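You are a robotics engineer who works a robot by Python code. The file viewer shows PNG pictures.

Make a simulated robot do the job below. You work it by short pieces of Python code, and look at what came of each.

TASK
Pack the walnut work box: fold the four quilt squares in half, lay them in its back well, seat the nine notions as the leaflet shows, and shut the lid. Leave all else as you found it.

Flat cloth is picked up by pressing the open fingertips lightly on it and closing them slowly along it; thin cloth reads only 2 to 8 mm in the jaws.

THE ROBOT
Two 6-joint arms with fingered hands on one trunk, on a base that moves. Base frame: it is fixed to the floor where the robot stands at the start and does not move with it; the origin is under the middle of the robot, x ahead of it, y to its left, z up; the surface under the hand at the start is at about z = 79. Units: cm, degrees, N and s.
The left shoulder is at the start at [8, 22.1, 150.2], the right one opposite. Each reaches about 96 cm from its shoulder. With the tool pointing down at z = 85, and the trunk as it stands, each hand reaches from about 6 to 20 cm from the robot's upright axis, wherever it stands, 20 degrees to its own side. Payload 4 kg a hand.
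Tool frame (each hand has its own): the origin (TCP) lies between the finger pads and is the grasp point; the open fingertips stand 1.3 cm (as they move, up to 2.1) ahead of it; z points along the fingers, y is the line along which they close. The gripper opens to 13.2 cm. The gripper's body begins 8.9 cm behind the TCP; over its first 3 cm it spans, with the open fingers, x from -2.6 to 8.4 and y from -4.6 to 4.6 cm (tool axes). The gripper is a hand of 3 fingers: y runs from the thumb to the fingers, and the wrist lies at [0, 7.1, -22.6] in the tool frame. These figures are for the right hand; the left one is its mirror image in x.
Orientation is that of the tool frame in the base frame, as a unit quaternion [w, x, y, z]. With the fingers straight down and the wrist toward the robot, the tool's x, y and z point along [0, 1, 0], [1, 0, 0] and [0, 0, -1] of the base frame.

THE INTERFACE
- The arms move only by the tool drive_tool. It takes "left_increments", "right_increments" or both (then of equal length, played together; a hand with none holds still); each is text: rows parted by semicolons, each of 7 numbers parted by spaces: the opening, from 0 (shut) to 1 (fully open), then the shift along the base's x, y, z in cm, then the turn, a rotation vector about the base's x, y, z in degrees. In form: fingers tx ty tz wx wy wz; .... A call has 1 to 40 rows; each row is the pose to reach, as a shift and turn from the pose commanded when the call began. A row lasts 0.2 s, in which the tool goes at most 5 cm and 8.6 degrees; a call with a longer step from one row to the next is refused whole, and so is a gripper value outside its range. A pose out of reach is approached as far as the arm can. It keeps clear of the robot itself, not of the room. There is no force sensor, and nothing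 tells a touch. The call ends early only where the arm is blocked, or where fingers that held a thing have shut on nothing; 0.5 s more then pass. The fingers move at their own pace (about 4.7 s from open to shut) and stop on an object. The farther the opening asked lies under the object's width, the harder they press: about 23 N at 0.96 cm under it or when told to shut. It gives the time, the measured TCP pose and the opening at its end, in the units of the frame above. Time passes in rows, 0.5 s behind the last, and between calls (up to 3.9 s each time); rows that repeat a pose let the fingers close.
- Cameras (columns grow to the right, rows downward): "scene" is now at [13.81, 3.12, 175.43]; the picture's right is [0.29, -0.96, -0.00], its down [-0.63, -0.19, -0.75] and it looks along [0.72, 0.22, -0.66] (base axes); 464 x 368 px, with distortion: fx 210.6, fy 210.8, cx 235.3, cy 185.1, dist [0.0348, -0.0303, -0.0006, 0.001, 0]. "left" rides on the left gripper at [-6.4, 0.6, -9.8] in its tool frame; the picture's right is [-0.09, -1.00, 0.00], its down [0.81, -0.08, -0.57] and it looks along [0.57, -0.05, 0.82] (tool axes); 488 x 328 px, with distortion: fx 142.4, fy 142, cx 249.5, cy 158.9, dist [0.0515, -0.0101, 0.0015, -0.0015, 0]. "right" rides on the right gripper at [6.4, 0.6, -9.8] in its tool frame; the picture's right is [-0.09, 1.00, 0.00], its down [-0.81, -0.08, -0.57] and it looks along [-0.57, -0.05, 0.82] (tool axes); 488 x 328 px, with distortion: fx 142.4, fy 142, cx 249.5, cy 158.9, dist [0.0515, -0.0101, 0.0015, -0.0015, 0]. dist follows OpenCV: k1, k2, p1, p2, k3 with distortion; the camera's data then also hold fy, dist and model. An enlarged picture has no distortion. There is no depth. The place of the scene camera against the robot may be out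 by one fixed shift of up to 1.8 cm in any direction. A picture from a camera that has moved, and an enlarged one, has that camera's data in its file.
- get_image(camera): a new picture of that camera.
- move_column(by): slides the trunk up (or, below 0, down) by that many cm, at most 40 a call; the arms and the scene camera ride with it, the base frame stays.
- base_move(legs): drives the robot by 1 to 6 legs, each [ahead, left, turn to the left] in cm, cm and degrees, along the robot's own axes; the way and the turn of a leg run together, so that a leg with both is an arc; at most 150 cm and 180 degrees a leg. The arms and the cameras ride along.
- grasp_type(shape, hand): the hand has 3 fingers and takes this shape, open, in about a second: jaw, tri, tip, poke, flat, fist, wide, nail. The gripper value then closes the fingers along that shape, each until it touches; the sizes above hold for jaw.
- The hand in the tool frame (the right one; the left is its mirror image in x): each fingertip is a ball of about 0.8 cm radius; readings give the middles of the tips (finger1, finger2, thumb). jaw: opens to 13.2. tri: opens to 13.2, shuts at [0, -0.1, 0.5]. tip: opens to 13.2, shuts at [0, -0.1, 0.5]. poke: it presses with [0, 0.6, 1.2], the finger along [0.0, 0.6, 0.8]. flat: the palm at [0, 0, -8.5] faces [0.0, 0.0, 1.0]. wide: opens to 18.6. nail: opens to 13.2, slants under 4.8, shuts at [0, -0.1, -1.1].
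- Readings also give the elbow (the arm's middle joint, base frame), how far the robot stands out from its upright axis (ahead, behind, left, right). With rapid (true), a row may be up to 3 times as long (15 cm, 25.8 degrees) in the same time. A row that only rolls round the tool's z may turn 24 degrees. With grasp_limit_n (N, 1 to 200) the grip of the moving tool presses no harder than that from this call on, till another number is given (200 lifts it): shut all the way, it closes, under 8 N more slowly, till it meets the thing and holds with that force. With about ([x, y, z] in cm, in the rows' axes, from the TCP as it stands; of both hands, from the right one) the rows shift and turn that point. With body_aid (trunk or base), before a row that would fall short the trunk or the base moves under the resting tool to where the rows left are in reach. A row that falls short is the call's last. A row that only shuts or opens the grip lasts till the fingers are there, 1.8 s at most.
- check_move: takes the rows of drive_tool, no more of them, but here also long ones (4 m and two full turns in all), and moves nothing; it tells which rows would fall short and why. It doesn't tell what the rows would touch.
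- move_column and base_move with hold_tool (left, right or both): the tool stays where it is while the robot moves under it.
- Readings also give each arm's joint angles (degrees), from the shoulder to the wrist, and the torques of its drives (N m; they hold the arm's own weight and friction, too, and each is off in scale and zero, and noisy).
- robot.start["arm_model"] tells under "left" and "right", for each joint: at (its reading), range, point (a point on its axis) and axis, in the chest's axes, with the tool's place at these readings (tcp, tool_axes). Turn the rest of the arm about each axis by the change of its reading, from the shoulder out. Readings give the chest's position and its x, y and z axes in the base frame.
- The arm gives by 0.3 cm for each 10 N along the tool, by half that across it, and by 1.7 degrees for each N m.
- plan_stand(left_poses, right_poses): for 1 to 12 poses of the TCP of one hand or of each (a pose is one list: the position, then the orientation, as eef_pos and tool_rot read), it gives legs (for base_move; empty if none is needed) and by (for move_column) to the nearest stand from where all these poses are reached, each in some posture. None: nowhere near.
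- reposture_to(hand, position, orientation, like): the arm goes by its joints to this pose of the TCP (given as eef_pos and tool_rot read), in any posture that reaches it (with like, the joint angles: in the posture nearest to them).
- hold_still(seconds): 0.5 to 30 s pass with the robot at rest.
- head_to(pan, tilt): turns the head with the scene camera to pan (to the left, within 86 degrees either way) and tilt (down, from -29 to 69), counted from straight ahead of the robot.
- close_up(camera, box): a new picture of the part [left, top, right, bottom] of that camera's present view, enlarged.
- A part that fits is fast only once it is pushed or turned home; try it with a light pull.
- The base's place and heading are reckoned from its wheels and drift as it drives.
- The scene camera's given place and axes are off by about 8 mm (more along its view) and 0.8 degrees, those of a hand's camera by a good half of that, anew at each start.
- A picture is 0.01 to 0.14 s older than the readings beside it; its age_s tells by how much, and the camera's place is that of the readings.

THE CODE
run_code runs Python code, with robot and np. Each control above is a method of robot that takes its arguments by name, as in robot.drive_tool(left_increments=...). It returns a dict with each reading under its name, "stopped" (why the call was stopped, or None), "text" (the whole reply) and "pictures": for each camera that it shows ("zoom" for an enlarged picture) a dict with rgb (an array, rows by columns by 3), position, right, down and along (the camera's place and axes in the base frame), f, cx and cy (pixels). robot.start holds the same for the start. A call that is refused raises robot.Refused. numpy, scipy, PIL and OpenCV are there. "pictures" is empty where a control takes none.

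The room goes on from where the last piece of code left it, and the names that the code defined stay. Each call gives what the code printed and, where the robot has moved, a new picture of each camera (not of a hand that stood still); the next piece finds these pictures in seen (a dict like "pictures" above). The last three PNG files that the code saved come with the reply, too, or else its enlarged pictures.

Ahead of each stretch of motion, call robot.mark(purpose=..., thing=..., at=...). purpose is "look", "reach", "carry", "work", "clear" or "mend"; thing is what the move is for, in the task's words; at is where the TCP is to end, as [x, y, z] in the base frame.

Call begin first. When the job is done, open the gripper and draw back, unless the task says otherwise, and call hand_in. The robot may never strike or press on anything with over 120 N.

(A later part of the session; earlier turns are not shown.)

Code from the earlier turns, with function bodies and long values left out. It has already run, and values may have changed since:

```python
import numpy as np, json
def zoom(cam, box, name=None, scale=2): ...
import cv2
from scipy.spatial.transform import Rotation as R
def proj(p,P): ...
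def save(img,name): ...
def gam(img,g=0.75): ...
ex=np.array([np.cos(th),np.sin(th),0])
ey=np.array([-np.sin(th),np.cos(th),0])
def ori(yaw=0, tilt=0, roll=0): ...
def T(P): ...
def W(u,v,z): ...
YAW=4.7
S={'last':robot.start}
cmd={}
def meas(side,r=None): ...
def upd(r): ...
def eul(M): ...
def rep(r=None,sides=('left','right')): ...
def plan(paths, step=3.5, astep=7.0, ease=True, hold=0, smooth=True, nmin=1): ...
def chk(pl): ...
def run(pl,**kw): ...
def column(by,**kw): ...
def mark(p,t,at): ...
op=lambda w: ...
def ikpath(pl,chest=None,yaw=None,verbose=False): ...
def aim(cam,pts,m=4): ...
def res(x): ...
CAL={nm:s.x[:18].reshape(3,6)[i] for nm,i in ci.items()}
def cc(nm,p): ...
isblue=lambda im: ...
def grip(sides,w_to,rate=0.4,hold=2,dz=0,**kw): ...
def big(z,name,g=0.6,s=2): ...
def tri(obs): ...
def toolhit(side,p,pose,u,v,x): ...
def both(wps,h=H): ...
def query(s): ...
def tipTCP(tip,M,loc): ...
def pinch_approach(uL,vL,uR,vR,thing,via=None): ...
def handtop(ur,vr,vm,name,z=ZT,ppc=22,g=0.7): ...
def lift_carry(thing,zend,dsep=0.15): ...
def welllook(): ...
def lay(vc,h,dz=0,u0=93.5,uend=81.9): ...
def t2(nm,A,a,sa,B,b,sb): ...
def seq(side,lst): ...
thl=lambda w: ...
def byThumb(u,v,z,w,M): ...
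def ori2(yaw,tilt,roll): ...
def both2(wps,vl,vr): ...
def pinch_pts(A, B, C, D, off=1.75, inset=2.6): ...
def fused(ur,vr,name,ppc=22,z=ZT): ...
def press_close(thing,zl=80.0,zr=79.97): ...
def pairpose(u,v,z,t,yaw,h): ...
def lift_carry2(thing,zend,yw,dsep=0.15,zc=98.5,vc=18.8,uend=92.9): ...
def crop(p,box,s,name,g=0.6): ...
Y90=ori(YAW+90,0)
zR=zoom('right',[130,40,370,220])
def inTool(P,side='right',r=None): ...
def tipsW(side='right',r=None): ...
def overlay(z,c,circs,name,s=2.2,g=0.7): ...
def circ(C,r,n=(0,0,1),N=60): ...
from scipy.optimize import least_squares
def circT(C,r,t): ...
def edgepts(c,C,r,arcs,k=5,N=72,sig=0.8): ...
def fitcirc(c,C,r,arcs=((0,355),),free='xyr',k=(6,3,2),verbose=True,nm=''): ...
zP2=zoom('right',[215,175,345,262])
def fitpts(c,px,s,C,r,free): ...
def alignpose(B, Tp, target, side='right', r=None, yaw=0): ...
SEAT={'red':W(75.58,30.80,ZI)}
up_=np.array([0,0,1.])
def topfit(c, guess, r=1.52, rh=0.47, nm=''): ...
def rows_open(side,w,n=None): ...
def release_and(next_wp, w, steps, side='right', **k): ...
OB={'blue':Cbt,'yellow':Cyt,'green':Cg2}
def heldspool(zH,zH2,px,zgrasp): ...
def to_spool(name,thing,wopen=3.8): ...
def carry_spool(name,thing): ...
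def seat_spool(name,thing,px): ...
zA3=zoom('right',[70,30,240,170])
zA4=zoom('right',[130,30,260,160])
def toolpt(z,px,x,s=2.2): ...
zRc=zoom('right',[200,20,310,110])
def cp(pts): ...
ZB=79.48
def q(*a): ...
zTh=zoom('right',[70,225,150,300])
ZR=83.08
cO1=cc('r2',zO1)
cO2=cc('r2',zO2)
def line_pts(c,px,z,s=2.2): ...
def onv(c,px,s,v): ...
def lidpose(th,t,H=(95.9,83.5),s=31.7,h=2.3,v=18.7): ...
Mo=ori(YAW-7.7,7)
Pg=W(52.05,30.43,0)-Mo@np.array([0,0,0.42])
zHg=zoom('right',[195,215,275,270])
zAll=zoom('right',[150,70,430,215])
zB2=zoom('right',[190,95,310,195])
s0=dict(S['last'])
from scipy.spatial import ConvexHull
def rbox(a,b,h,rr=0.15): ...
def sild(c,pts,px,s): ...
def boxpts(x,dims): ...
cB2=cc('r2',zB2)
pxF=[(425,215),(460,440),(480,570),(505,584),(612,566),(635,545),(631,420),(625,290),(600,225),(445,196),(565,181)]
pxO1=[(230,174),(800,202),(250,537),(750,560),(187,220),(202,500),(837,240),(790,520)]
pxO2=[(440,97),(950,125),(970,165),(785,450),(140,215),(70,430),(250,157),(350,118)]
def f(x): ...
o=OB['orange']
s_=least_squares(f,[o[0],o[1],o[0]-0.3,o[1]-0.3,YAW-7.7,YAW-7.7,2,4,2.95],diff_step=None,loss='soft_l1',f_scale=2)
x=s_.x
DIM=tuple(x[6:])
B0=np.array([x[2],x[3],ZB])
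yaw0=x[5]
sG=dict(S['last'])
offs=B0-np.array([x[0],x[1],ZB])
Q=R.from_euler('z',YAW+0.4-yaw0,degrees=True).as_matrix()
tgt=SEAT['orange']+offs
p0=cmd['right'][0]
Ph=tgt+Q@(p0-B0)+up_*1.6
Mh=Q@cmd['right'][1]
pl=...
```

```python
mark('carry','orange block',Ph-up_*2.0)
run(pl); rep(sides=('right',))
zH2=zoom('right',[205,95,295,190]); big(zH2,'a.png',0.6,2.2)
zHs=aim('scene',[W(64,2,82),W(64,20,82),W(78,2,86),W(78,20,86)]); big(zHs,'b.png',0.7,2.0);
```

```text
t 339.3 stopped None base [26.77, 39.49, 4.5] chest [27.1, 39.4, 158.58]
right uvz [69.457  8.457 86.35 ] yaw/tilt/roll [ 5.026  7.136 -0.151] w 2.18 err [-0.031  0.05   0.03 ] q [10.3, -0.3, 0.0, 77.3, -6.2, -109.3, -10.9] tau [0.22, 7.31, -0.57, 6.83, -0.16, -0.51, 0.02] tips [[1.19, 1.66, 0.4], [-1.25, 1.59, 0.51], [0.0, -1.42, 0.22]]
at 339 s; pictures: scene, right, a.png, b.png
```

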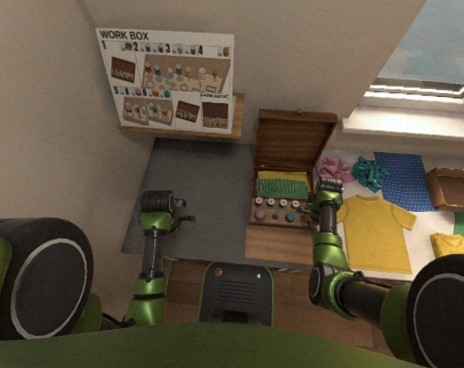

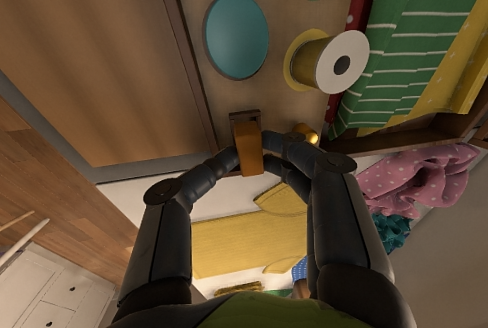

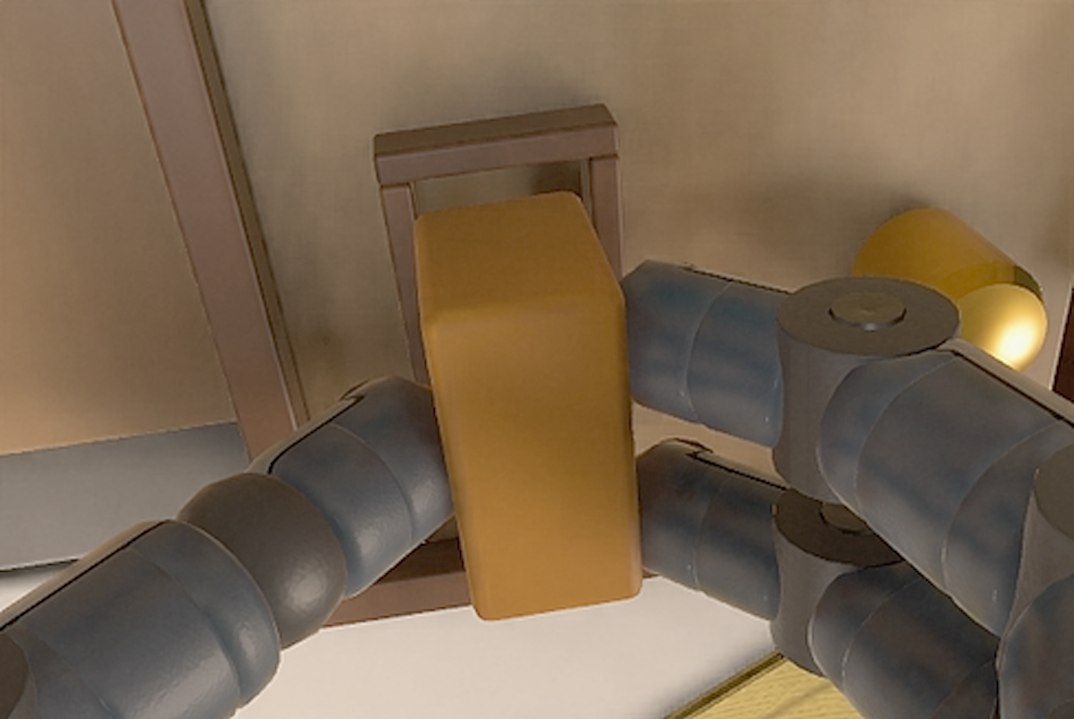

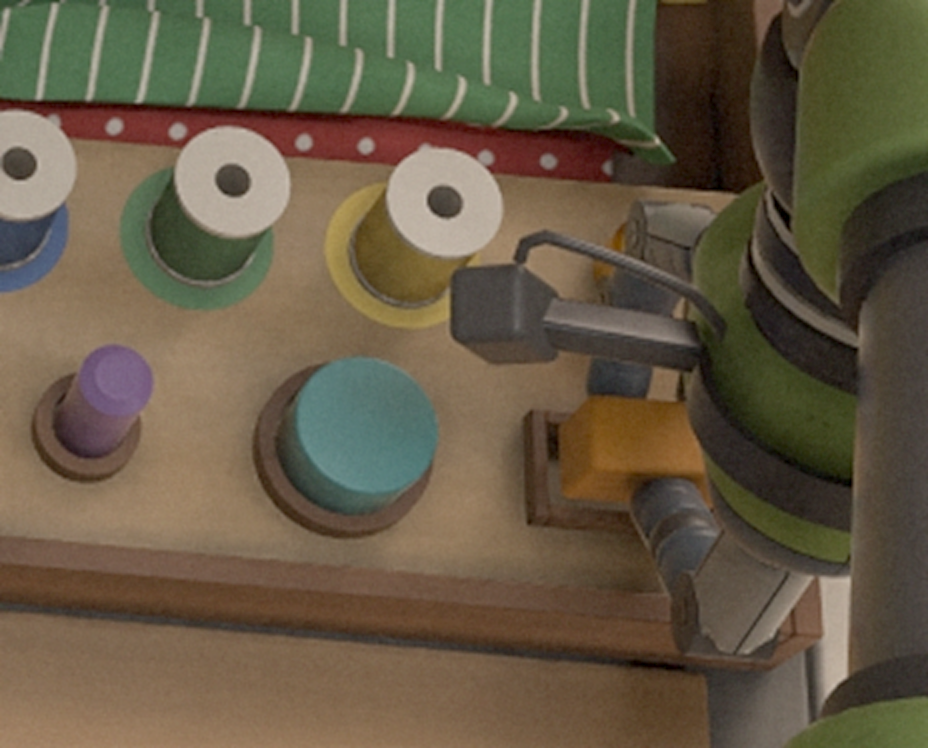

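```python
cH2=cc('r2',zH2)
pxH=[(415,232),(430,380),(455,505),(473,600),(495,620),(625,598),(642,580),(636,440),(626,305),(603,245),(435,211),(560,192)]
p,M=meas('right'); p_,M_=meas('right',s0); Qn=M@M_.T; Bg=p+Qn@(B0-p_); yg=yaw0+np.degrees(R.from_matrix(Qn).as_rotvec()[2])
print('if rigid',T(Bg),yg-YAW)
def f(x): return np.r_[sild(cH2,boxpts(x,DIM),pxH,2.2),(x[2]-Bg[2])*40,x[3]*0.7,x[4]*0.5]
s_=least_squares(f,[*Bg,0,0,yg],loss='soft_l1',f_scale=2); xb=s_.x; print(T(xb[:3]),xb[3:5],xb[5]-YAW,np.round(s_.fun,1))
# same fit on the standing block, as a check on bias
def f0(x): return np.r_[sild(cB2,boxpts(x,DIM),pxF,2.2),(x[2]-ZB)*40,x[3]*0.7,x[4]*0.5]
s0_=least_squares(f0,[*B0,0,0,yaw0],loss='soft_l1',f_scale=2); print('standing',T(s0_.x[:3]),s0_.x[3:5],s0_.x[5]-yaw0,T(B0))
print('frame inner end',line_pts(cH2,[(411,182),(588,158)],ZR)[:,:2],'outer end',line_pts(cH2,[(375,157),(617,124)],ZR)[:,:2])
print('outer near side',line_pts(cH2,[(380,190),(411,380)],ZR)[:,:2],'outer far side',line_pts(cH2,[(619,160),(623,270)],ZR)[:,:2])
print('foot',line_pts(cH2,[(374,136),(604,103)],82.25)[:,:2])
zY=zoom('right',[270,15,380,105]); Cy,_=fitcirc(cc('r2',zY),SEAT['yellow']+offs,2.1,arcs=((110,250),),nm='yellow disc',k=(12,6,3)); print(T(Cy-SEAT['yellow']))
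```

```text
if rigid [69.503  8.299 83.749] 0.27005766193439396
[69.48   8.296 83.781] [ 0.541 -0.115] 0.9907632412504661 [ 0.2  2.3  0.5  0.1  0.5 -0.5 -0.4  2.2  0.4  1.  -0.5  0.1  1.3  0.4 -0.1]
standing [52.079 30.285 79.438] [ 0.636 -0.131] 0.04198210783613243 [52.072 30.298 79.48 ]
frame inner end [[68.469 10.349]
 [70.662 10.362]] outer end [[68.09  10.708]
 [71.041 10.731]]
outer near side [[68.08  10.301]
 [68.047  7.629]] outer far side [[71.046 10.287]
 [71.034  8.82 ]]
foot [[68.079 10.709]
 [71.029 10.755]]
yellow disc uvz [75.311 13.904 82.27 ] r 2.083 med res 0.001 n 28
[-0.34  -0.092  0.   ]
at 339 s; pictures: 540_zoom.png
```

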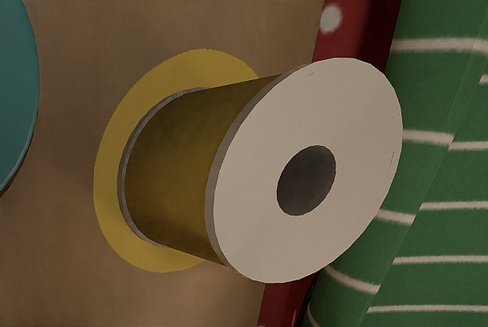

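```python
Cb=W(69.475,8.305,83.79)
Ps,Ms=alignpose(Cb,Cb+up_*3,W(69.555,8.26,82.25),yaw=-0.75); print(T(Ps-cmd['right'][0]),eul(Ms))
mark('carry','orange block',Ps-up_*0.4)
pl=plan({'right':[(Ps+up_*1.2,Ms,None),(Ps+up_*0.5,None,None),(Ps-up_*0.42,None,None)]},step=[0.45,0.36,0.47],smooth=False,ease=False)
run(pl); rep(sides=('right',)); print('rise over grasp height',meas('right')[0][2]-meas('right',sG)[0][2])
z6=zoom('right',[205,95,295,190]); big(z6,'a.png',0.6,2.2)
zHs=aim('scene',[W(64,2,82),W(64,20,82),W(78,2,86),W(78,20,86)]); big(zHs,'b.png',0.7,2.0);
```

```text
lean deg 0.0
[ 0.082 -0.045 -1.54 ] [4.428 7.    0.   ]
t 340.8 stopped None base [26.76, 39.49, 4.5] chest [26.95, 39.46, 158.59]
right uvz [69.511  8.383 84.73 ] yaw/tilt/roll [ 4.453  7.049 -0.193] w 2.18 err [-0.056  0.018  0.37 ] q [10.5, 1.0, 0.0, 72.8, -6.0, -106.2, -10.2] tau [-0.3, 7.49, -1.23, 3.91, 0.2, 0.35, 0.02] tips [[1.19, 1.66, 0.4], [-1.25, 1.59, 0.51], [0.0, -1.42, 0.22]]
rise over grasp height 2.6500000000000057
at 341 s; pictures: scene, right, a.png, b.png
```

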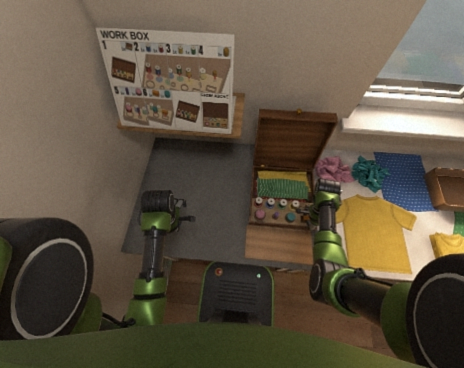

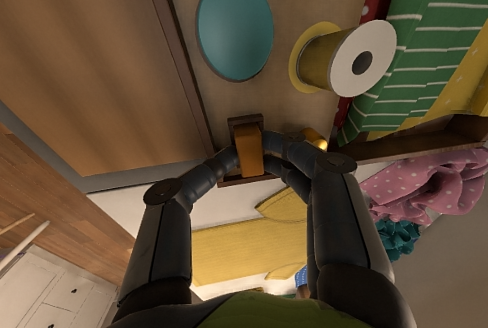

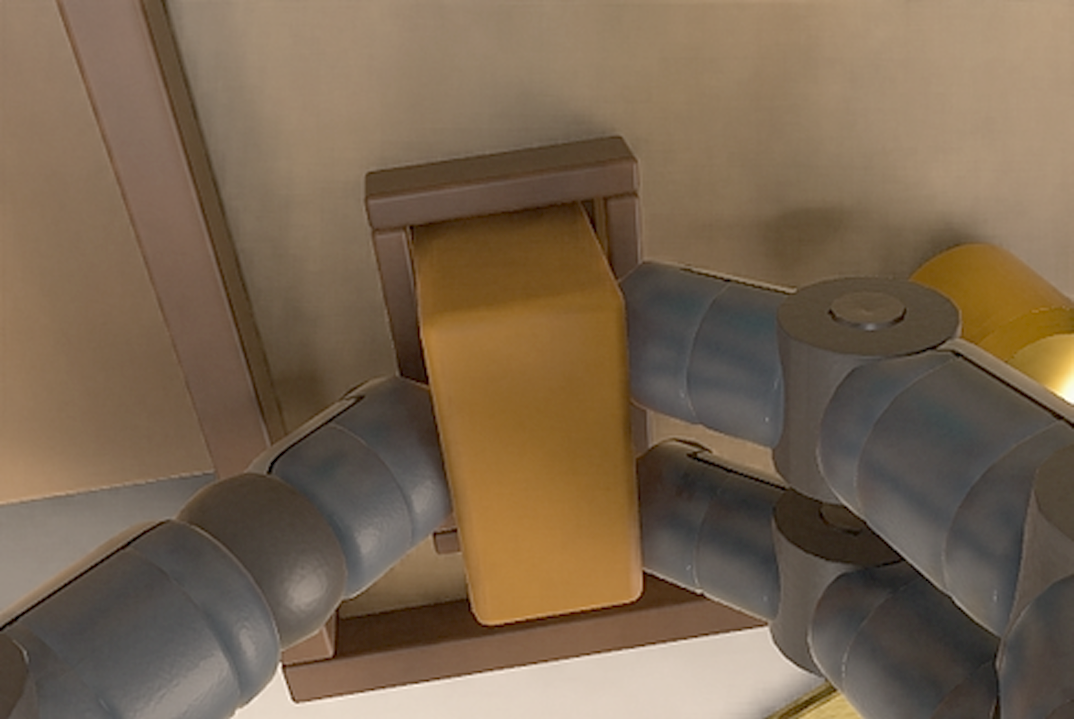

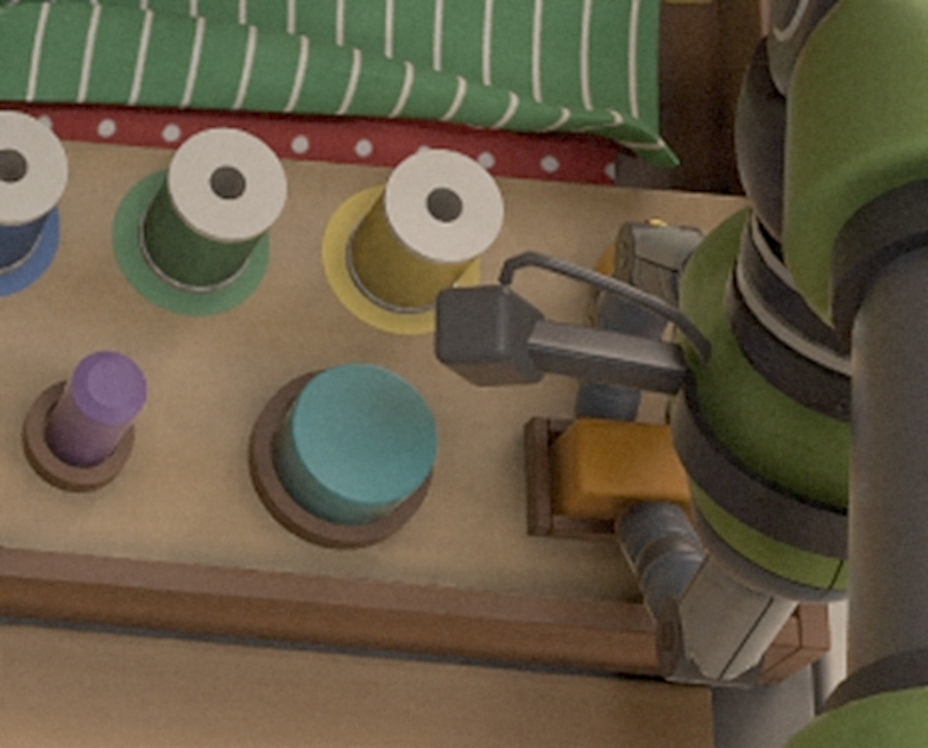

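```python
def Yt(t): return R.from_rotvec(-np.radians(t)*ey).as_matrix()@Y90
def Yw(yaw,t): return R.from_rotvec(-np.radians(t)*ey).as_matrix()@ori(YAW+yaw,0)
p0=cmd['right'][0]+up_*0.35
sv=cmd['right']; cmd['right']=(p0,sv[1])
Pk=W(103.6,18.7,119.0)
wps=[(p0+up_*2.6+ex*-0.1,None,op(3.2)),(W(72,9.8,93),Yw(12,22),None),(W(80,13.5,106),Yw(50,36),None),(W(91,17,118),Yw(80,27),op(3.6)),(W(99.5,18.4,120.5),Yw(90,14),None),(Pk,Yt(8),None)]
pl=plan({'right':wps},step=[1.5,3.5,4.5,4.5,4,2.2],astep=7.8); cmd['right']=sv
o=ikpath(pl); print(len(pl['right'])); print(chk(pl))
for (p,M,_),(e,qq,pts) in zip(pl['right'],o['right']): print(T(p).round(1),round(e,2),qq.round(0))
```

```text
right maxerr 0.00 rows bad [] pitch -110.0 -101.0 elbow min 58.7 last [  -9.916   46.701    0.      58.69   -41.739 -101.983  -87.769]
19
every row is in reach
right fingertips at the last pose, as now bent (base frame): [[100.5, 28.6, 118.5], [102.8, 28.8, 118.8], [101.9, 25.6, 118.9]]
[69.5  8.4 85.3] 0.0 [  10.    2.    0.   73.   -6. -107.  -10.]
[69.5  8.4 86.8] 0.0 [  10.    1.    0.   77.   -6. -110.  -11.]
[69.8  8.6 88.8] 0.0 [   9.   -3.    0.   84.   -7. -109.  -13.]
[71.   9.2 91.1] 0.0 [   8.   -6.    0.   92.   -9. -107.  -16.]
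[72.2  9.9 93.5] 0.0 [   6.   -8.    0.   98.  -11. -105.  -19.]
[73.5 10.6 95.8] 0.0 [   3.   -9.    0.  102.  -15. -105.  -22.]
[74.8 11.2 98.2] 0.0 [  -0.   -9.    0.  105.  -19. -105.  -26.]
[ 76.3  11.9 100.6] 0.0 [  -3.   -9.    0.  108.  -23. -104.  -31.]
[ 78.   12.7 103.1] 0.0 [  -5.   -8.    0.  111.  -27. -103.  -35.]
[ 79.8  13.4 105.8] 0.0 [  -7.   -7.    0.  113.  -30. -101.  -40.]
[ 82.   14.3 108.8] 0.0 [  -8.   -3.    0.  113.  -34. -104.  -49.]
[ 84.5  15.2 112.1] 0.0 [ -10.    3.    0.  113.  -38. -107.  -59.]
[ 87.4  16.  115.3] 0.0 [ -11.    9.    0.  111.  -41. -108.  -69.]
[ 90.4  16.9 117.7] 0.0 [ -12.   15.    0.  106.  -44. -107.  -77.]
[ 94.1  17.6 119.2] 0.0 [ -11.   23.    0.   98.  -44. -108.  -84.]
[ 98.   18.2 120.3] 0.0 [ -11.   32.    0.   86.  -44. -107.  -89.]
[100.8  18.5 120.4] 0.0 [ -10.   39.    0.   75.  -43. -105.  -90.]
[102.9  18.7 119.7] 0.0 [ -10.   44.    0.   64.  -42. -103.  -89.]
[103.6  18.7 119. ] 0.0 [ -10.   47.    0.   59.  -42. -102.  -88.]
at 341 s; pictures: scene
```

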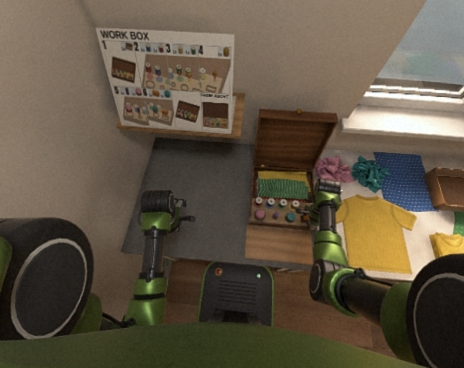

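```python
mark('clear','orange block',p0+up_*2.6)
grip(['right'],3.2,rate=2,hold=0,dz=0.35); rep(sides=('right',))
mark('reach','lid knob',W(104.6,18.6,114))
pl=plan({'right':wps[:3]+[(W(88,16.2,115.5),Yw(73,30),op(3.6))]},step=[1.5,3.5,4.5,4.5],astep=7.8)
ikpath(pl); run(pl); rep(sides=('right',))
pM=robot.get_image(camera='right')['pictures']['right']; crop(pM,[0,0,488,328],2.4,'a.png',0.7)
zM=aim('right',[W(101,14,111),W(101,23,111),W(107,14,116),W(107,23,116)]); big(zM,'b.png',0.6,2.2)
zC=aim('scene',[W(64,1,82),W(64,36,82),W(97,1,84),W(97,36,84)]); big(zC,'c.png',0.7,2.4);
```

```text
t 341.7 stopped None base [26.77, 39.49, 4.6] chest [27.11, 39.39, 158.56]
right uvz [69.517  8.342 84.72 ] yaw/tilt/roll [ 4.537  7.054 -0.198] w 3.01 err [-0.046 -0.022  0.01 ] q [10.5, 0.9, 0.0, 73.1, -6.0, -106.4, -10.3] tau [-0.12, 7.42, -0.6, 6.39, 0.1, -0.42, 0.09] tips [[1.21, 2.03, 0.35], [-1.22, 2.13, 0.37], [0.01, -2.14, 0.28]]
right maxerr 0.00 rows bad [] pitch -110.0 -101.5 elbow min 73.4 last [ -11.256    9.592    0.     110.106  -42.463 -107.086  -69.208]
t 345.2 stopped None base [26.77, 39.49, 4.5] chest [27.12, 39.43, 158.57]
right uvz [ 87.948  16.258 115.59 ] yaw/tilt/roll [ 75.057  10.046 -28.711] w 3.55 err [-0.057  0.054  0.09 ] q [-11.1, 8.8, 0.0, 111.7, -42.3, -107.3, -69.3] tau [-1.23, 12.74, -0.97, 6.22, -0.37, 0.56, 0.31] tips [[1.2, 2.58, 0.54], [-1.21, 2.67, 0.49], [0.04, -2.71, 0.4]]
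at 345 s; pictures: scene, right, a.png, b.png, c.png
```

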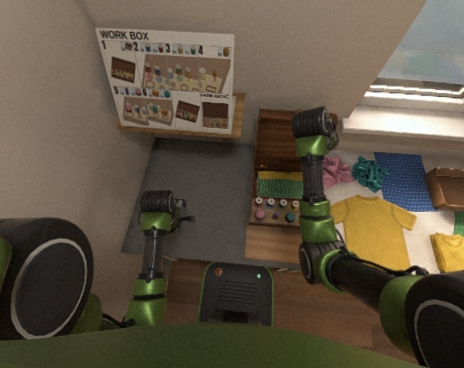

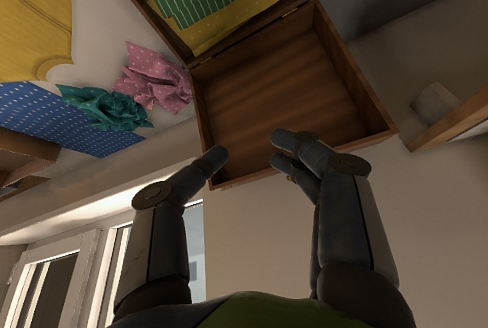

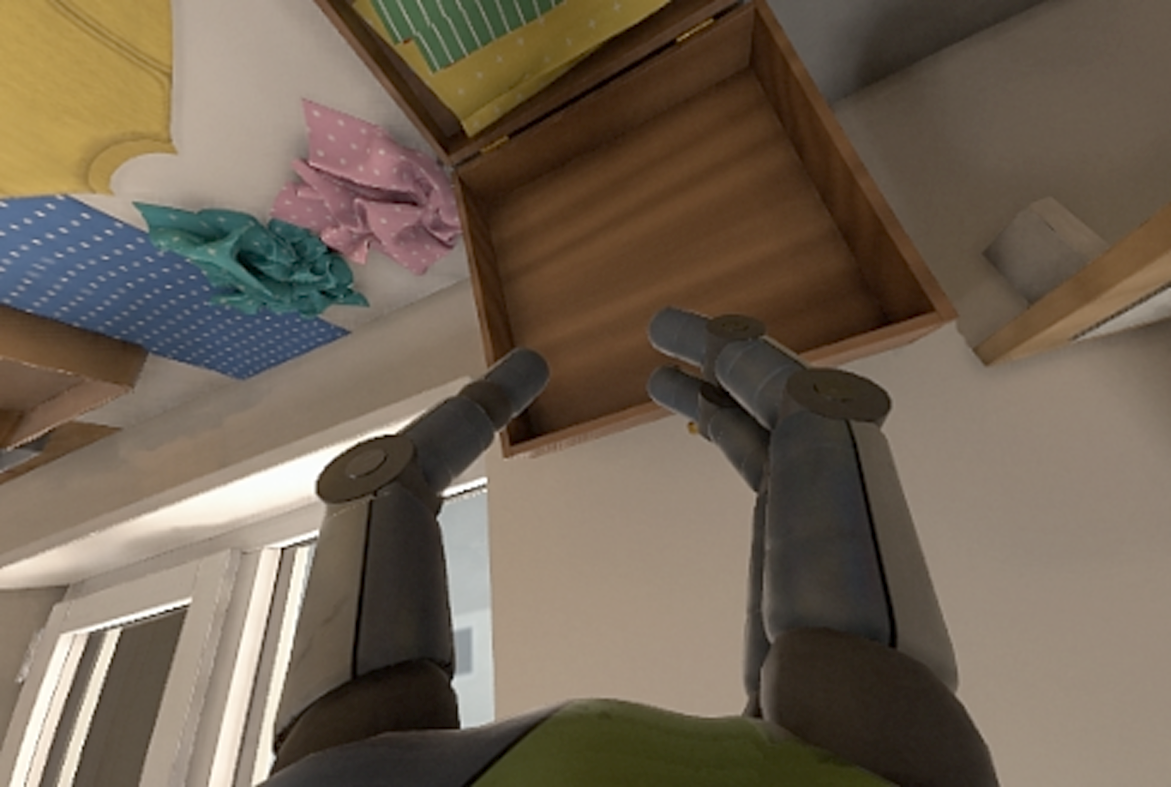

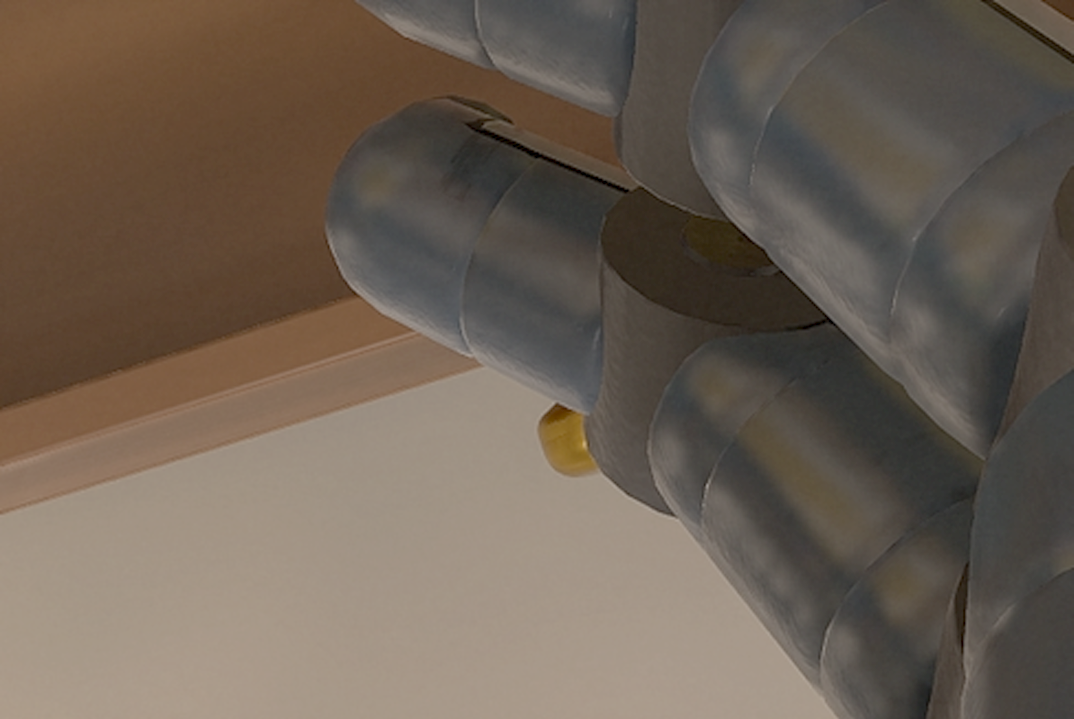

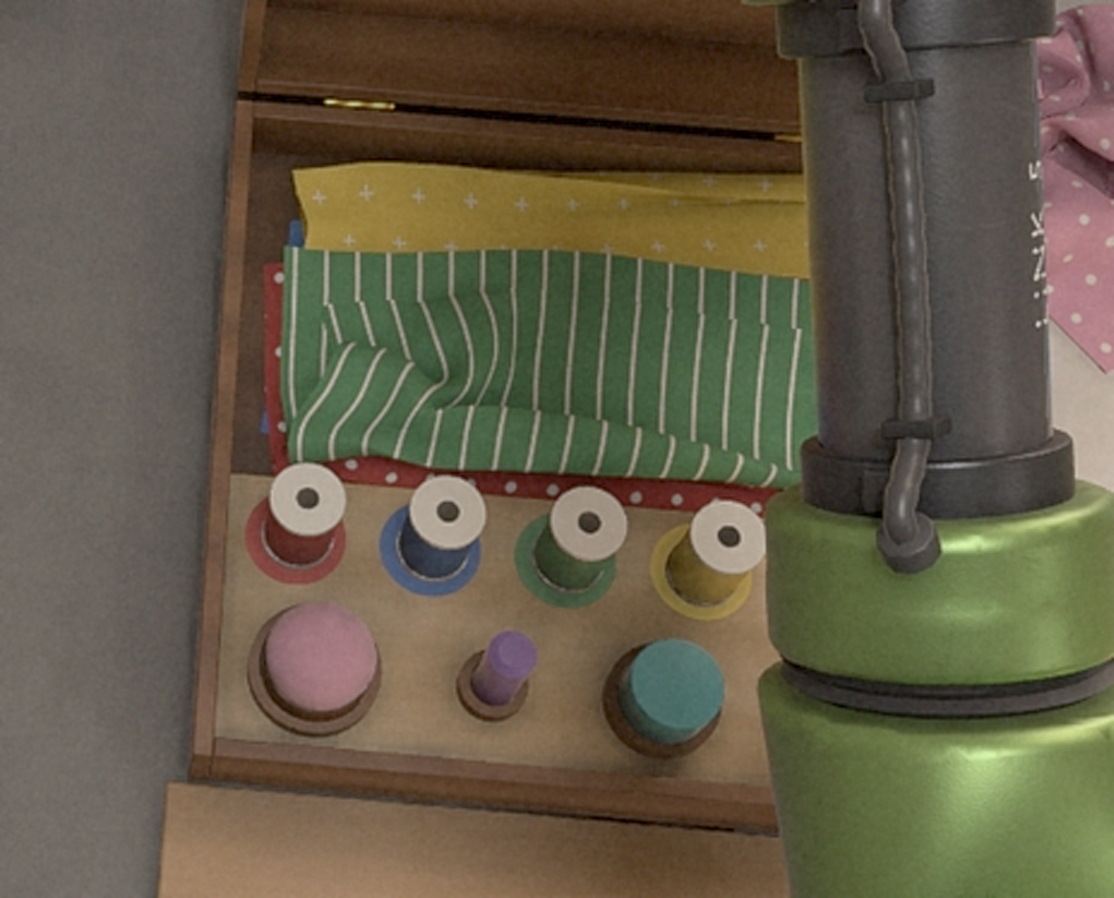

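```python
CAL['r3']=np.array([0.0575,-0.209,-0.1465,-0.11,-0.19,0.11])
zM1=zoom('right',[175,35,235,85]); big(zM1,'a.png',0.6,2.0)
zM2=zoom('right',[265,0,330,40]); 
zM3=zoom('right',[195,165,245,200]); zM4=zoom('right',[365,110,415,150])
def mos(zs,name,g=0.6,s=1.2):
    ims=[gam(cv2.resize(z['rgb'],None,fx=s,fy=s,interpolation=cv2.INTER_CUBIC),g) for z in zs]
    while len(ims)%2: ims.append(np.zeros_like(ims[0]))
    save(np.vstack([np.hstack(ims[i:i+2]) for i in range(0,len(ims),2)]),name); print(ims[0].shape)
mos([zM1,zM2,zM3,zM4],'a.png')
pl=plan({'right':[(W(93.5,17.5,119),Yw(84,23),None),(W(100,18.5,120.2),Yw(90,13.5),None),(W(103.7,18.7,118.5),Yt(8),None)]},step=[4,4,2.2],astep=7.8)
ikpath(pl); run(pl); rep(sides=('right',))
pN=robot.get_image(camera='right')['pictures']['right']; crop(pN,[0,0,488,328],2.4,'b.png',0.7)
zN=aim('right',[W(102,15,111),W(102,22,111),W(107,15,115),W(107,22,115)]); big(zN,'c.png',0.6,2.2);
```

```text
(392, 586, 3)
right maxerr 0.00 rows bad [] pitch -107.7 -101.6 elbow min 58.4 last [  -9.965   46.422    0.      58.406  -41.666 -101.594  -87.35 ]
t 347.3 stopped None base [26.76, 39.49, 4.5] chest [27.26, 39.46, 158.57]
right uvz [103.694  18.736 118.5  ] yaw/tilt/roll [94.693  0.24  -8.156] w 3.55 err [-0.009  0.036  0.   ] q [-9.7, 45.0, 0.0, 61.8, -41.7, -102.8, -88.3] tau [-1.34, 21.68, -0.52, 7.37, -0.62, 0.32, 0.1] tips [[1.2, 2.58, 0.54], [-1.21, 2.67, 0.49], [0.04, -2.71, 0.4]]
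at 347 s; pictures: scene, right, a.png, b.png, c.png
```

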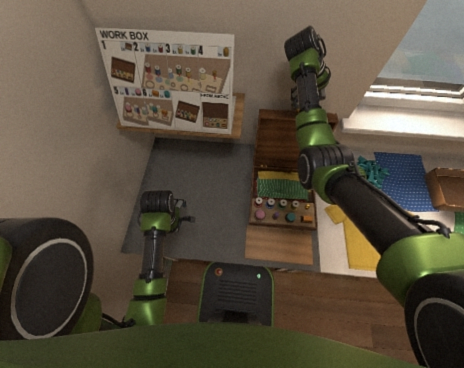

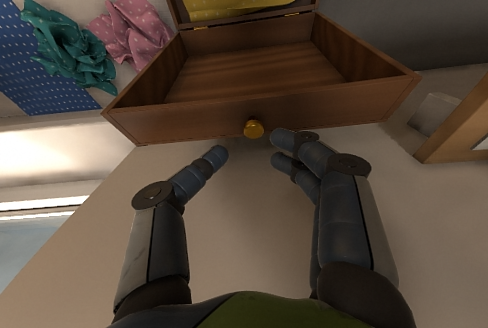

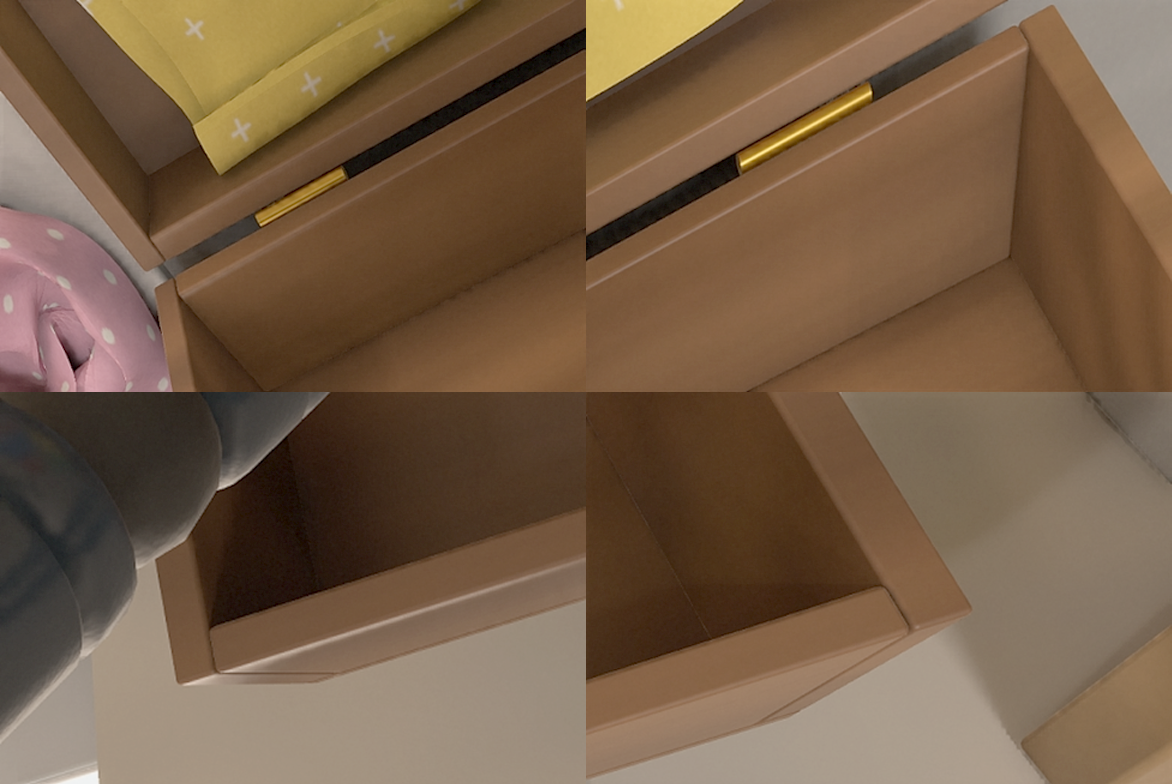

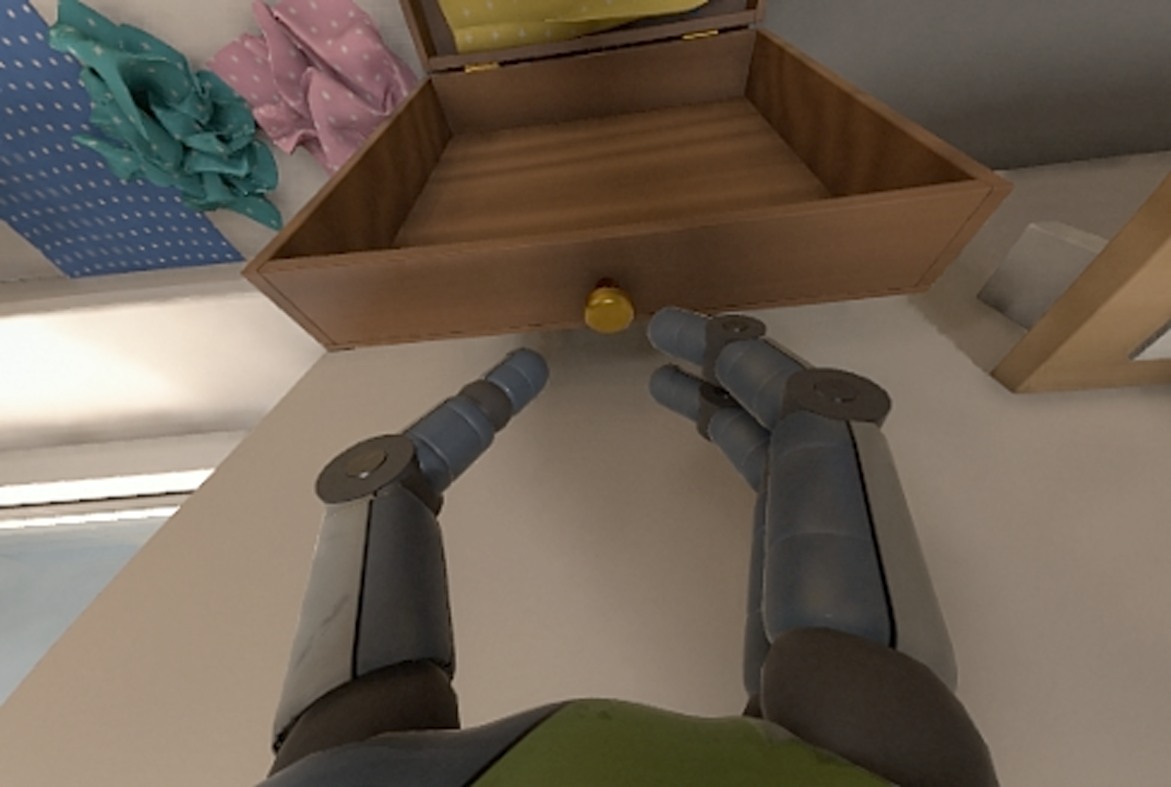

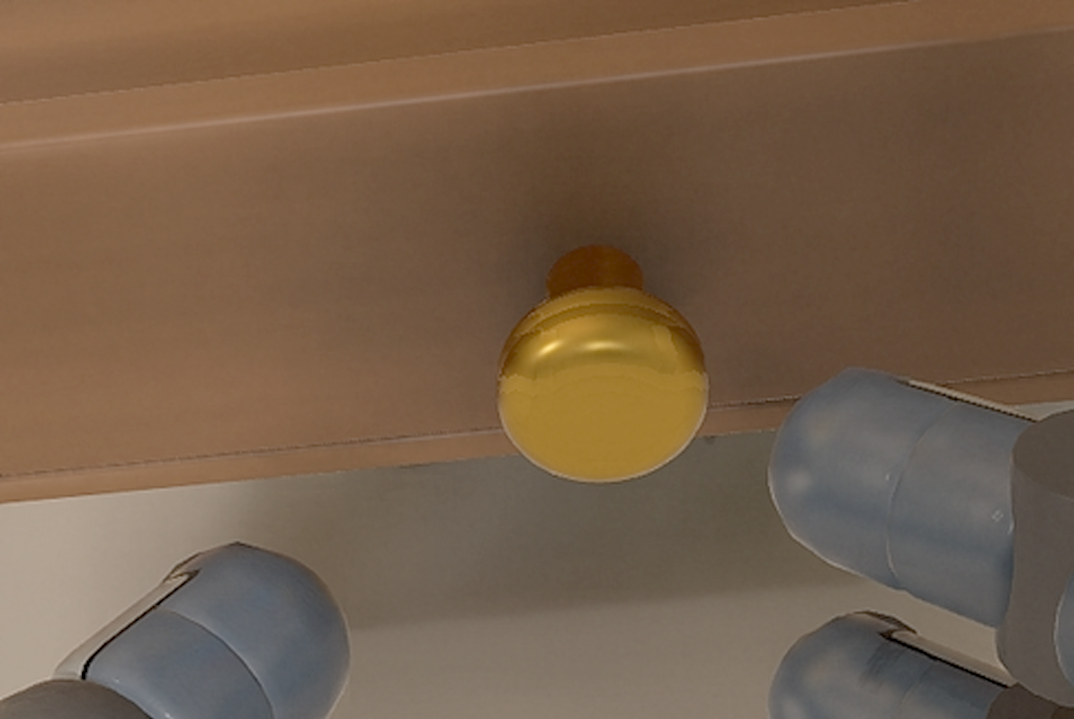

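```python
zN1=zoom('right',[170,12,220,45]); zN2_=zoom('right',[275,0,325,33]); zN3=zoom('right',[92,102,152,152]); zN4=zoom('right',[365,62,440,130])
mos([zN1,zN2_,zN3,zN4],'a.png')
zC=aim('scene',[W(64,1,82),W(64,36,82),W(97,1,84),W(97,36,84)]); big(zC,'c.png',0.7,2.4);
```

```text
(392, 586, 3)
at 347 s; pictures: a.png, c.png
```

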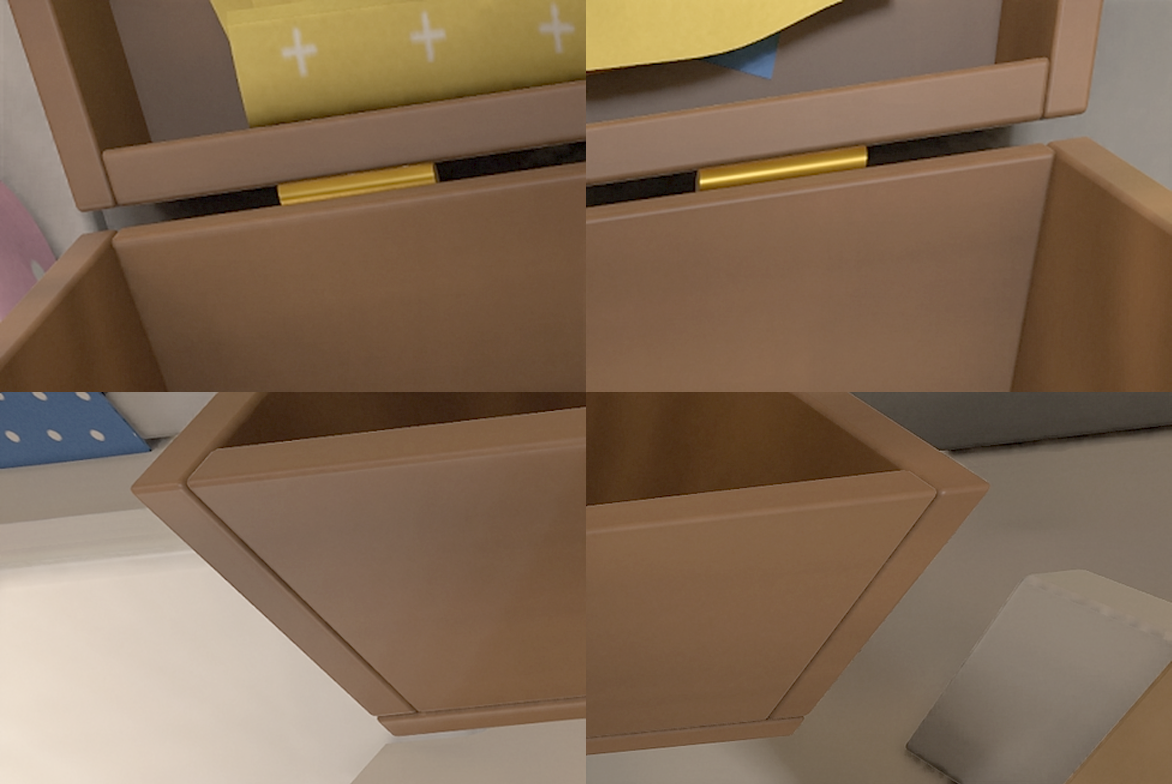

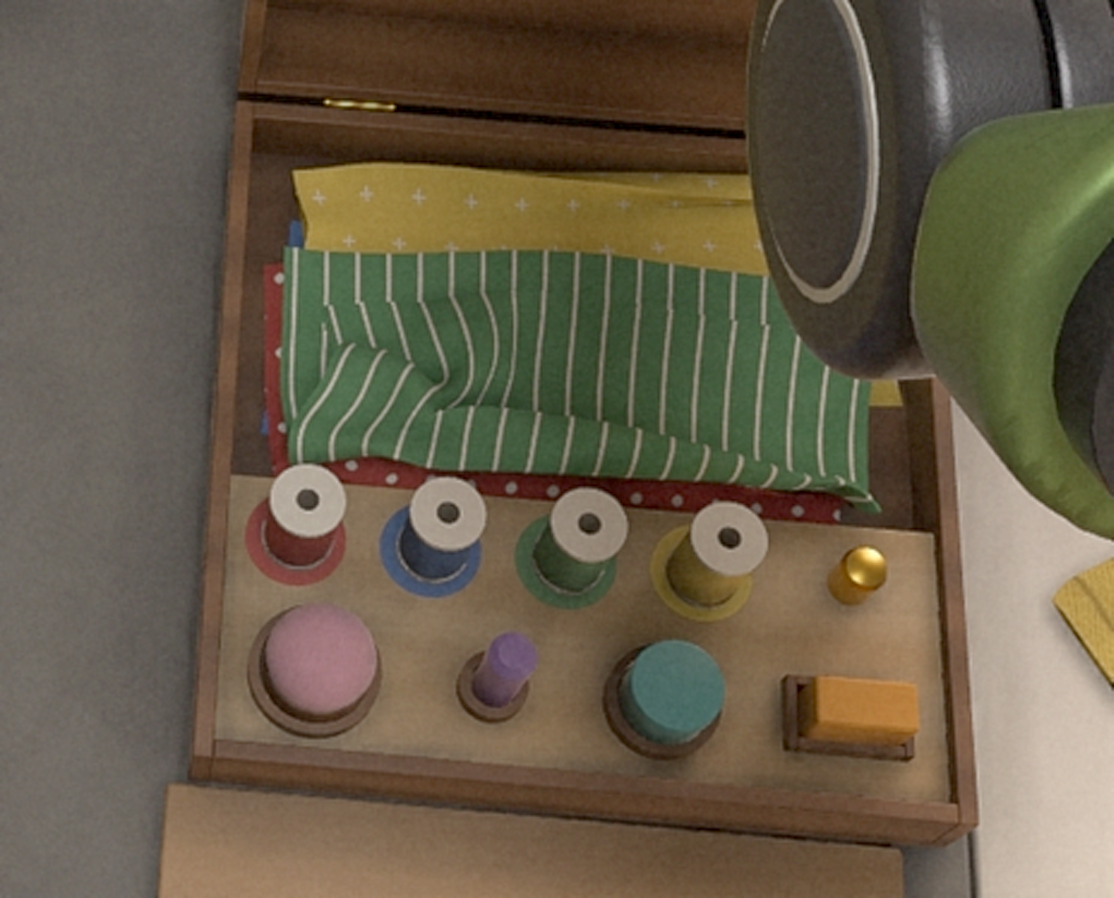

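```python
c3=lambda z: cc('r3',z)
def tri_(nm,obs):
    X,e=tri([(c3(z),(a+0.5)/s-0.5,(b+0.5)/s-0.5) for z,(a,b),s in obs]); print(nm,T(X),round(e,2)); return X
HR1=tri_('hinge R outer end',[(zM1,(257,219),1.2),(zN1,(278,194),1.2),(zHg,(409,304),2.2)])
HR2=tri_('hinge R inner end',[(zM1,(345,172),1.2),(zN1,(436,173),1.2),(zHg,(586,294),2.2)])
HL1=tri_('hinge L inner end',[(zM2,(739-586,164),1.2),(zN2_,(697-586,181),1.2)])
HL2=tri_('hinge L outer end',[(zM2,(872-586,91),1.2),(zN2_,(866-586,156),1.2)])
LR=tri_('lid rim corner R',[(zM3,(176,683-392),1.2),(zN3,(131,489-392),1.2)])
LL=tri_('lid rim corner L',[(zM4,(972-586,608-392),1.2),(zN4,(991-586,485-392),1.2)])
TL=tri_('lid top corner L',[(zM4,(790-586,716-392),1.2),(zN4,(786-586,737-392),1.2)])
TR=tri_('lid top corner R',[(zM3,(322,682-392),1.2),(zN3,(394,737-392),1.2)])
BR=tri_('box back corner R',[(zM1,(146,271),1.2),(zN1,(68,212),1.2),(zHg,(182,304),2.2)])
LBR=tri_('lid back corner R',[(zM1,(156,287),1.2),(zN1,(81,234),1.2),(zHg,(183,333),2.2)])
FRc=tri_('box front joint R',[(zP2,(17,280),2.2),(zA4,(103,-20),2.2)][:1]+[(zA3,(3,57),2.2)])
```

```text
hinge R outer end [95.894  7.634 83.143] 0.1
hinge R inner end [95.892 10.693 83.159] 0.09
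hinge L inner end [95.71  27.577 83.303] 0.03
hinge L outer end [95.673 30.615 83.352] 0.03
lid rim corner R [101.248   3.807 112.861] 0.0
lid rim corner L [101.001  34.669 112.763] 0.02
lid top corner L [105.908  34.691 111.913] 0.07
lid top corner R [105.982   4.03  112.145] 0.06
box back corner R [95.781  3.629 82.98 ] 0.2
lid back corner R [96.112  3.725 83.299] 0.09
box front joint R [65.925  4.388 82.931] 0.05
at 347 s; pictures: none, as the robot has not moved
```

```python
tri_('front inner corner R',[(zA4,(140,55),2.2),(zP2,(24,308),2.2),(zA3,(36,100),2.2),(zRc,(22,12),2.2)])
tri_('front inner corner R',[(zA4,(140,55),2.2),(zP2,(24,308),2.2)])
tri_('front outer corner R',[(zR,(416,571),2.2),(zP2,(13,278),2.2),(zA3,(2,57),2.2),(zTh,(0,92),2.2)][:3])
BY=YAW+0.45; bx=np.array([np.cos(np.radians(BY)),np.sin(np.radians(BY)),0]); by=np.array([-bx[1],bx[0],0])
H=W(95.75,19.2,83.1); Lm=(LR+LL)/2
th0=np.degrees(np.arctan2((Lm-H)[2],-(Lm-H)@bx)); print('th0',th0,np.hypot((Lm-H)@bx,(Lm-H)[2]))
def aX(th): return -np.cos(np.radians(th))*bx+np.sin(np.radians(th))*up_
def nX(th): return np.sin(np.radians(th))*bx+np.cos(np.radians(th))*up_
a0,n0=aX(th0),nX(th0); cN=c3(zN)
def knobpts(x):
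    h,v,s,r,t=x; C=Lm+h*n0+v*by+s*a0; rr=min(0.32,t/2)
    ph=np.linspace(0,2*np.pi,48,endpoint=False); out=[]
    for sg in (-1,1):
        for al in np.linspace(0,np.pi/2,6):
            out.append(C+sg*(t/2-rr+rr*np.sin(al))*a0+(r-rr+rr*np.cos(al))*(np.outer(np.cos(ph),n0)+np.outer(np.sin(ph),by)))
    return np.vstack(out)
def footpts(x,rs): 
    ph=np.linspace(0,2*np.pi,48,endpoint=False); C=Lm+x[0]*n0+x[1]*by; ring=rs*(np.outer(np.cos(ph),n0)+np.outer(np.sin(ph),by)); return np.vstack([C+ring,C+ring+a0*1.2])
pk=[(497,395),(505,345),(540,303),(595,286),(650,293),(690,325),(709,380),(700,428),(660,470),(605,483),(550,472),(512,440)]
pf=[(546,283),(556,260),(595,245),(630,255),(643,280)]
pm=[(538,430),(548,410),(548,462),(570,476),(592,473)]
def f(x): return np.r_[sild(cN,knobpts(x[:5]),pk,2.2),sild(cN,footpts(x,x[5]),pf,2.2),0.3*sild(c3(zM),knobpts(x[:5]),pm,2.2)]
s_=least_squares(f,[2.3,0,1.6,1.0,0.8,0.5],loss='soft_l1',f_scale=2); xk=s_.x; print(xk,np.round(s_.fun,1))
K=Lm+xk[0]*n0+xk[1]*by+xk[2]*a0; print('knob head centre',T(K),'tool',inTool(K))
```

```text
front inner corner R [66.541  4.419 82.923] 0.15
front inner corner R [66.512  4.367 82.923] 0.02
front outer corner R [65.889  4.278 82.822] 0.1
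th0 100.25337913253206 30.19453028628431
[ 2.469 -0.054  1.708  1.098  0.983  0.54 ] [ 0.8 -0.4  1.1 -0.4  0.6 -0.9  0.9 -0.2  1.7  0.1 -1.  -1.3  0.9  0.9 -1.4 -0.3 -0.4 -1.9 -1.2 -1.6  0.2  0.5]
knob head centre [103.859  19.206 114.054] tool [0.468 0.451 4.427]
at 347 s; pictures: none, as the robot has not moved
```

```python
H=W(95.82,19.2,83.05); th0=np.degrees(np.arctan2((Lm-H)[2],-(Lm-H)@bx))
G=K-0.12*a0; ks,kh,kv=(G-H)@aX(th0),(G-H)@nX(th0),(G-H)@by; print(th0,ks,kh,kv)
T0,T1=5.0,68.0
def arc(th,ds=0,t1=T1):
    t=T0+(th0-th)/th0*(t1-T0); M=R.from_rotvec(-np.radians(t)*by).as_matrix()@ori(BY+90,0)
    g=H+(ks+ds)*aX(th)+kh*nX(th)+kv*by
    return g-M@np.array([0,0.18,0.42]),M
def arcrows(a,b,o,dmax=5.0,ease=(True,True),**k):
    n=int(np.ceil(abs(a-b)/dmax))+sum(ease); w=np.ones(n)
    if ease[0]: w[0]=0.45
    if ease[1]: w[-1]=0.35; w[-2]=0.75
    return [(*arc(t,**k),o) for t in a+(b-a)*np.cumsum(w)/w.sum()]
Pg,Mg=arc(th0)
pl={'right':[(Pg,Mg,op(3.6))]+arcrows(th0,0,op(3.6))}
o=ikpath(pl); print(len(pl['right']),chk(pl))
Pe,Me=arc(0); print('grasp',T(Pg),'end',T(Pe))
print('camera box corners at the end',[T(Pe+Me@np.array(c)).round(1) for c in ([8.4,0,-8.9],[8.4,0,-11.9])])
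bk=[(Pe-Me[:,2]*d+up_*e,Me,op(3.6)) for d,e in ((2,0.3),(3.5,2),(4,6))]
print(chk({'right':pl['right']+bk}))
```

```text
100.10596688270337 31.813277620363806 2.473282888096478 -0.05742899886119035
right maxerr 0.00 rows bad [] pitch -104.3 -81.7 elbow min 48.3 last [-66.603 -19.032   0.     61.418 -65.443 -89.26   35.424]
24 every row is in reach
right fingertips at the last pose, as now bent (base frame): [[61.6, 26.5, 84.5], [62.5, 26.5, 86.7], [62.5, 21.2, 85.6]]
grasp [103.802  19.025 114.354] end [63.62  18.71  85.681]
camera box corners at the end [array([52.2, 18.6, 81.2]), array([49.4, 18.6, 82.4])]
every row is in reach
right fingertips at the last pose, as now bent (base frame): [[58.0, 26.1, 92.0], [58.8, 26.2, 94.2], [58.8, 20.9, 93.1]]
at 347 s; pictures: scene
```

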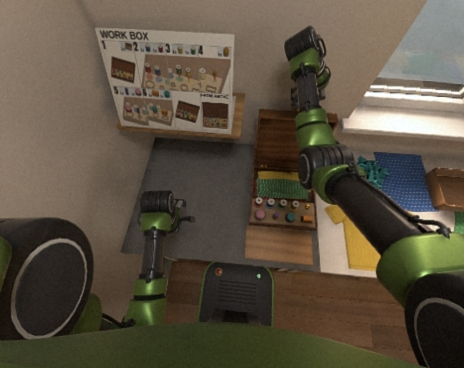

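```python
mark('reach','lid knob',Pg)
pl=plan({'right':[(Pg+up_*2.0-ex*0.1,Mg,None),(Pg,None,None)]},step=[1.4,1.1],ease=False)
run(pl); rep(sides=('right',))
zN5=zoom('right',[205,105,295,190]); 
overlay(zN5,c3(zN5),[(circ(K+a0*0.5,0.8,a0),(0,255,0)),(circ(K,1.1,a0),(0,255,255))],'a.png',g=0.6)
print('knob in tool',inTool(K))
```

```text
t 348.6 stopped None base [26.77, 39.49, 4.5] chest [27.28, 39.47, 158.57]
right uvz [103.816  19.118 114.42 ] yaw/tilt/roll [95.148  0.346 -5.064] w 3.55 err [0.006 0.093 0.066] q [-9.8, 46.8, 0.0, 51.9, -40.3, -98.7, -85.1] tau [-0.06, 23.33, -0.82, 7.16, -0.32, 0.19, 0.15] tips [[1.2, 2.58, 0.54], [-1.21, 2.67, 0.49], [0.04, -2.71, 0.4]]
knob in tool [-0.011  0.085  0.369]
at 349 s; pictures: scene, right, a.png
```

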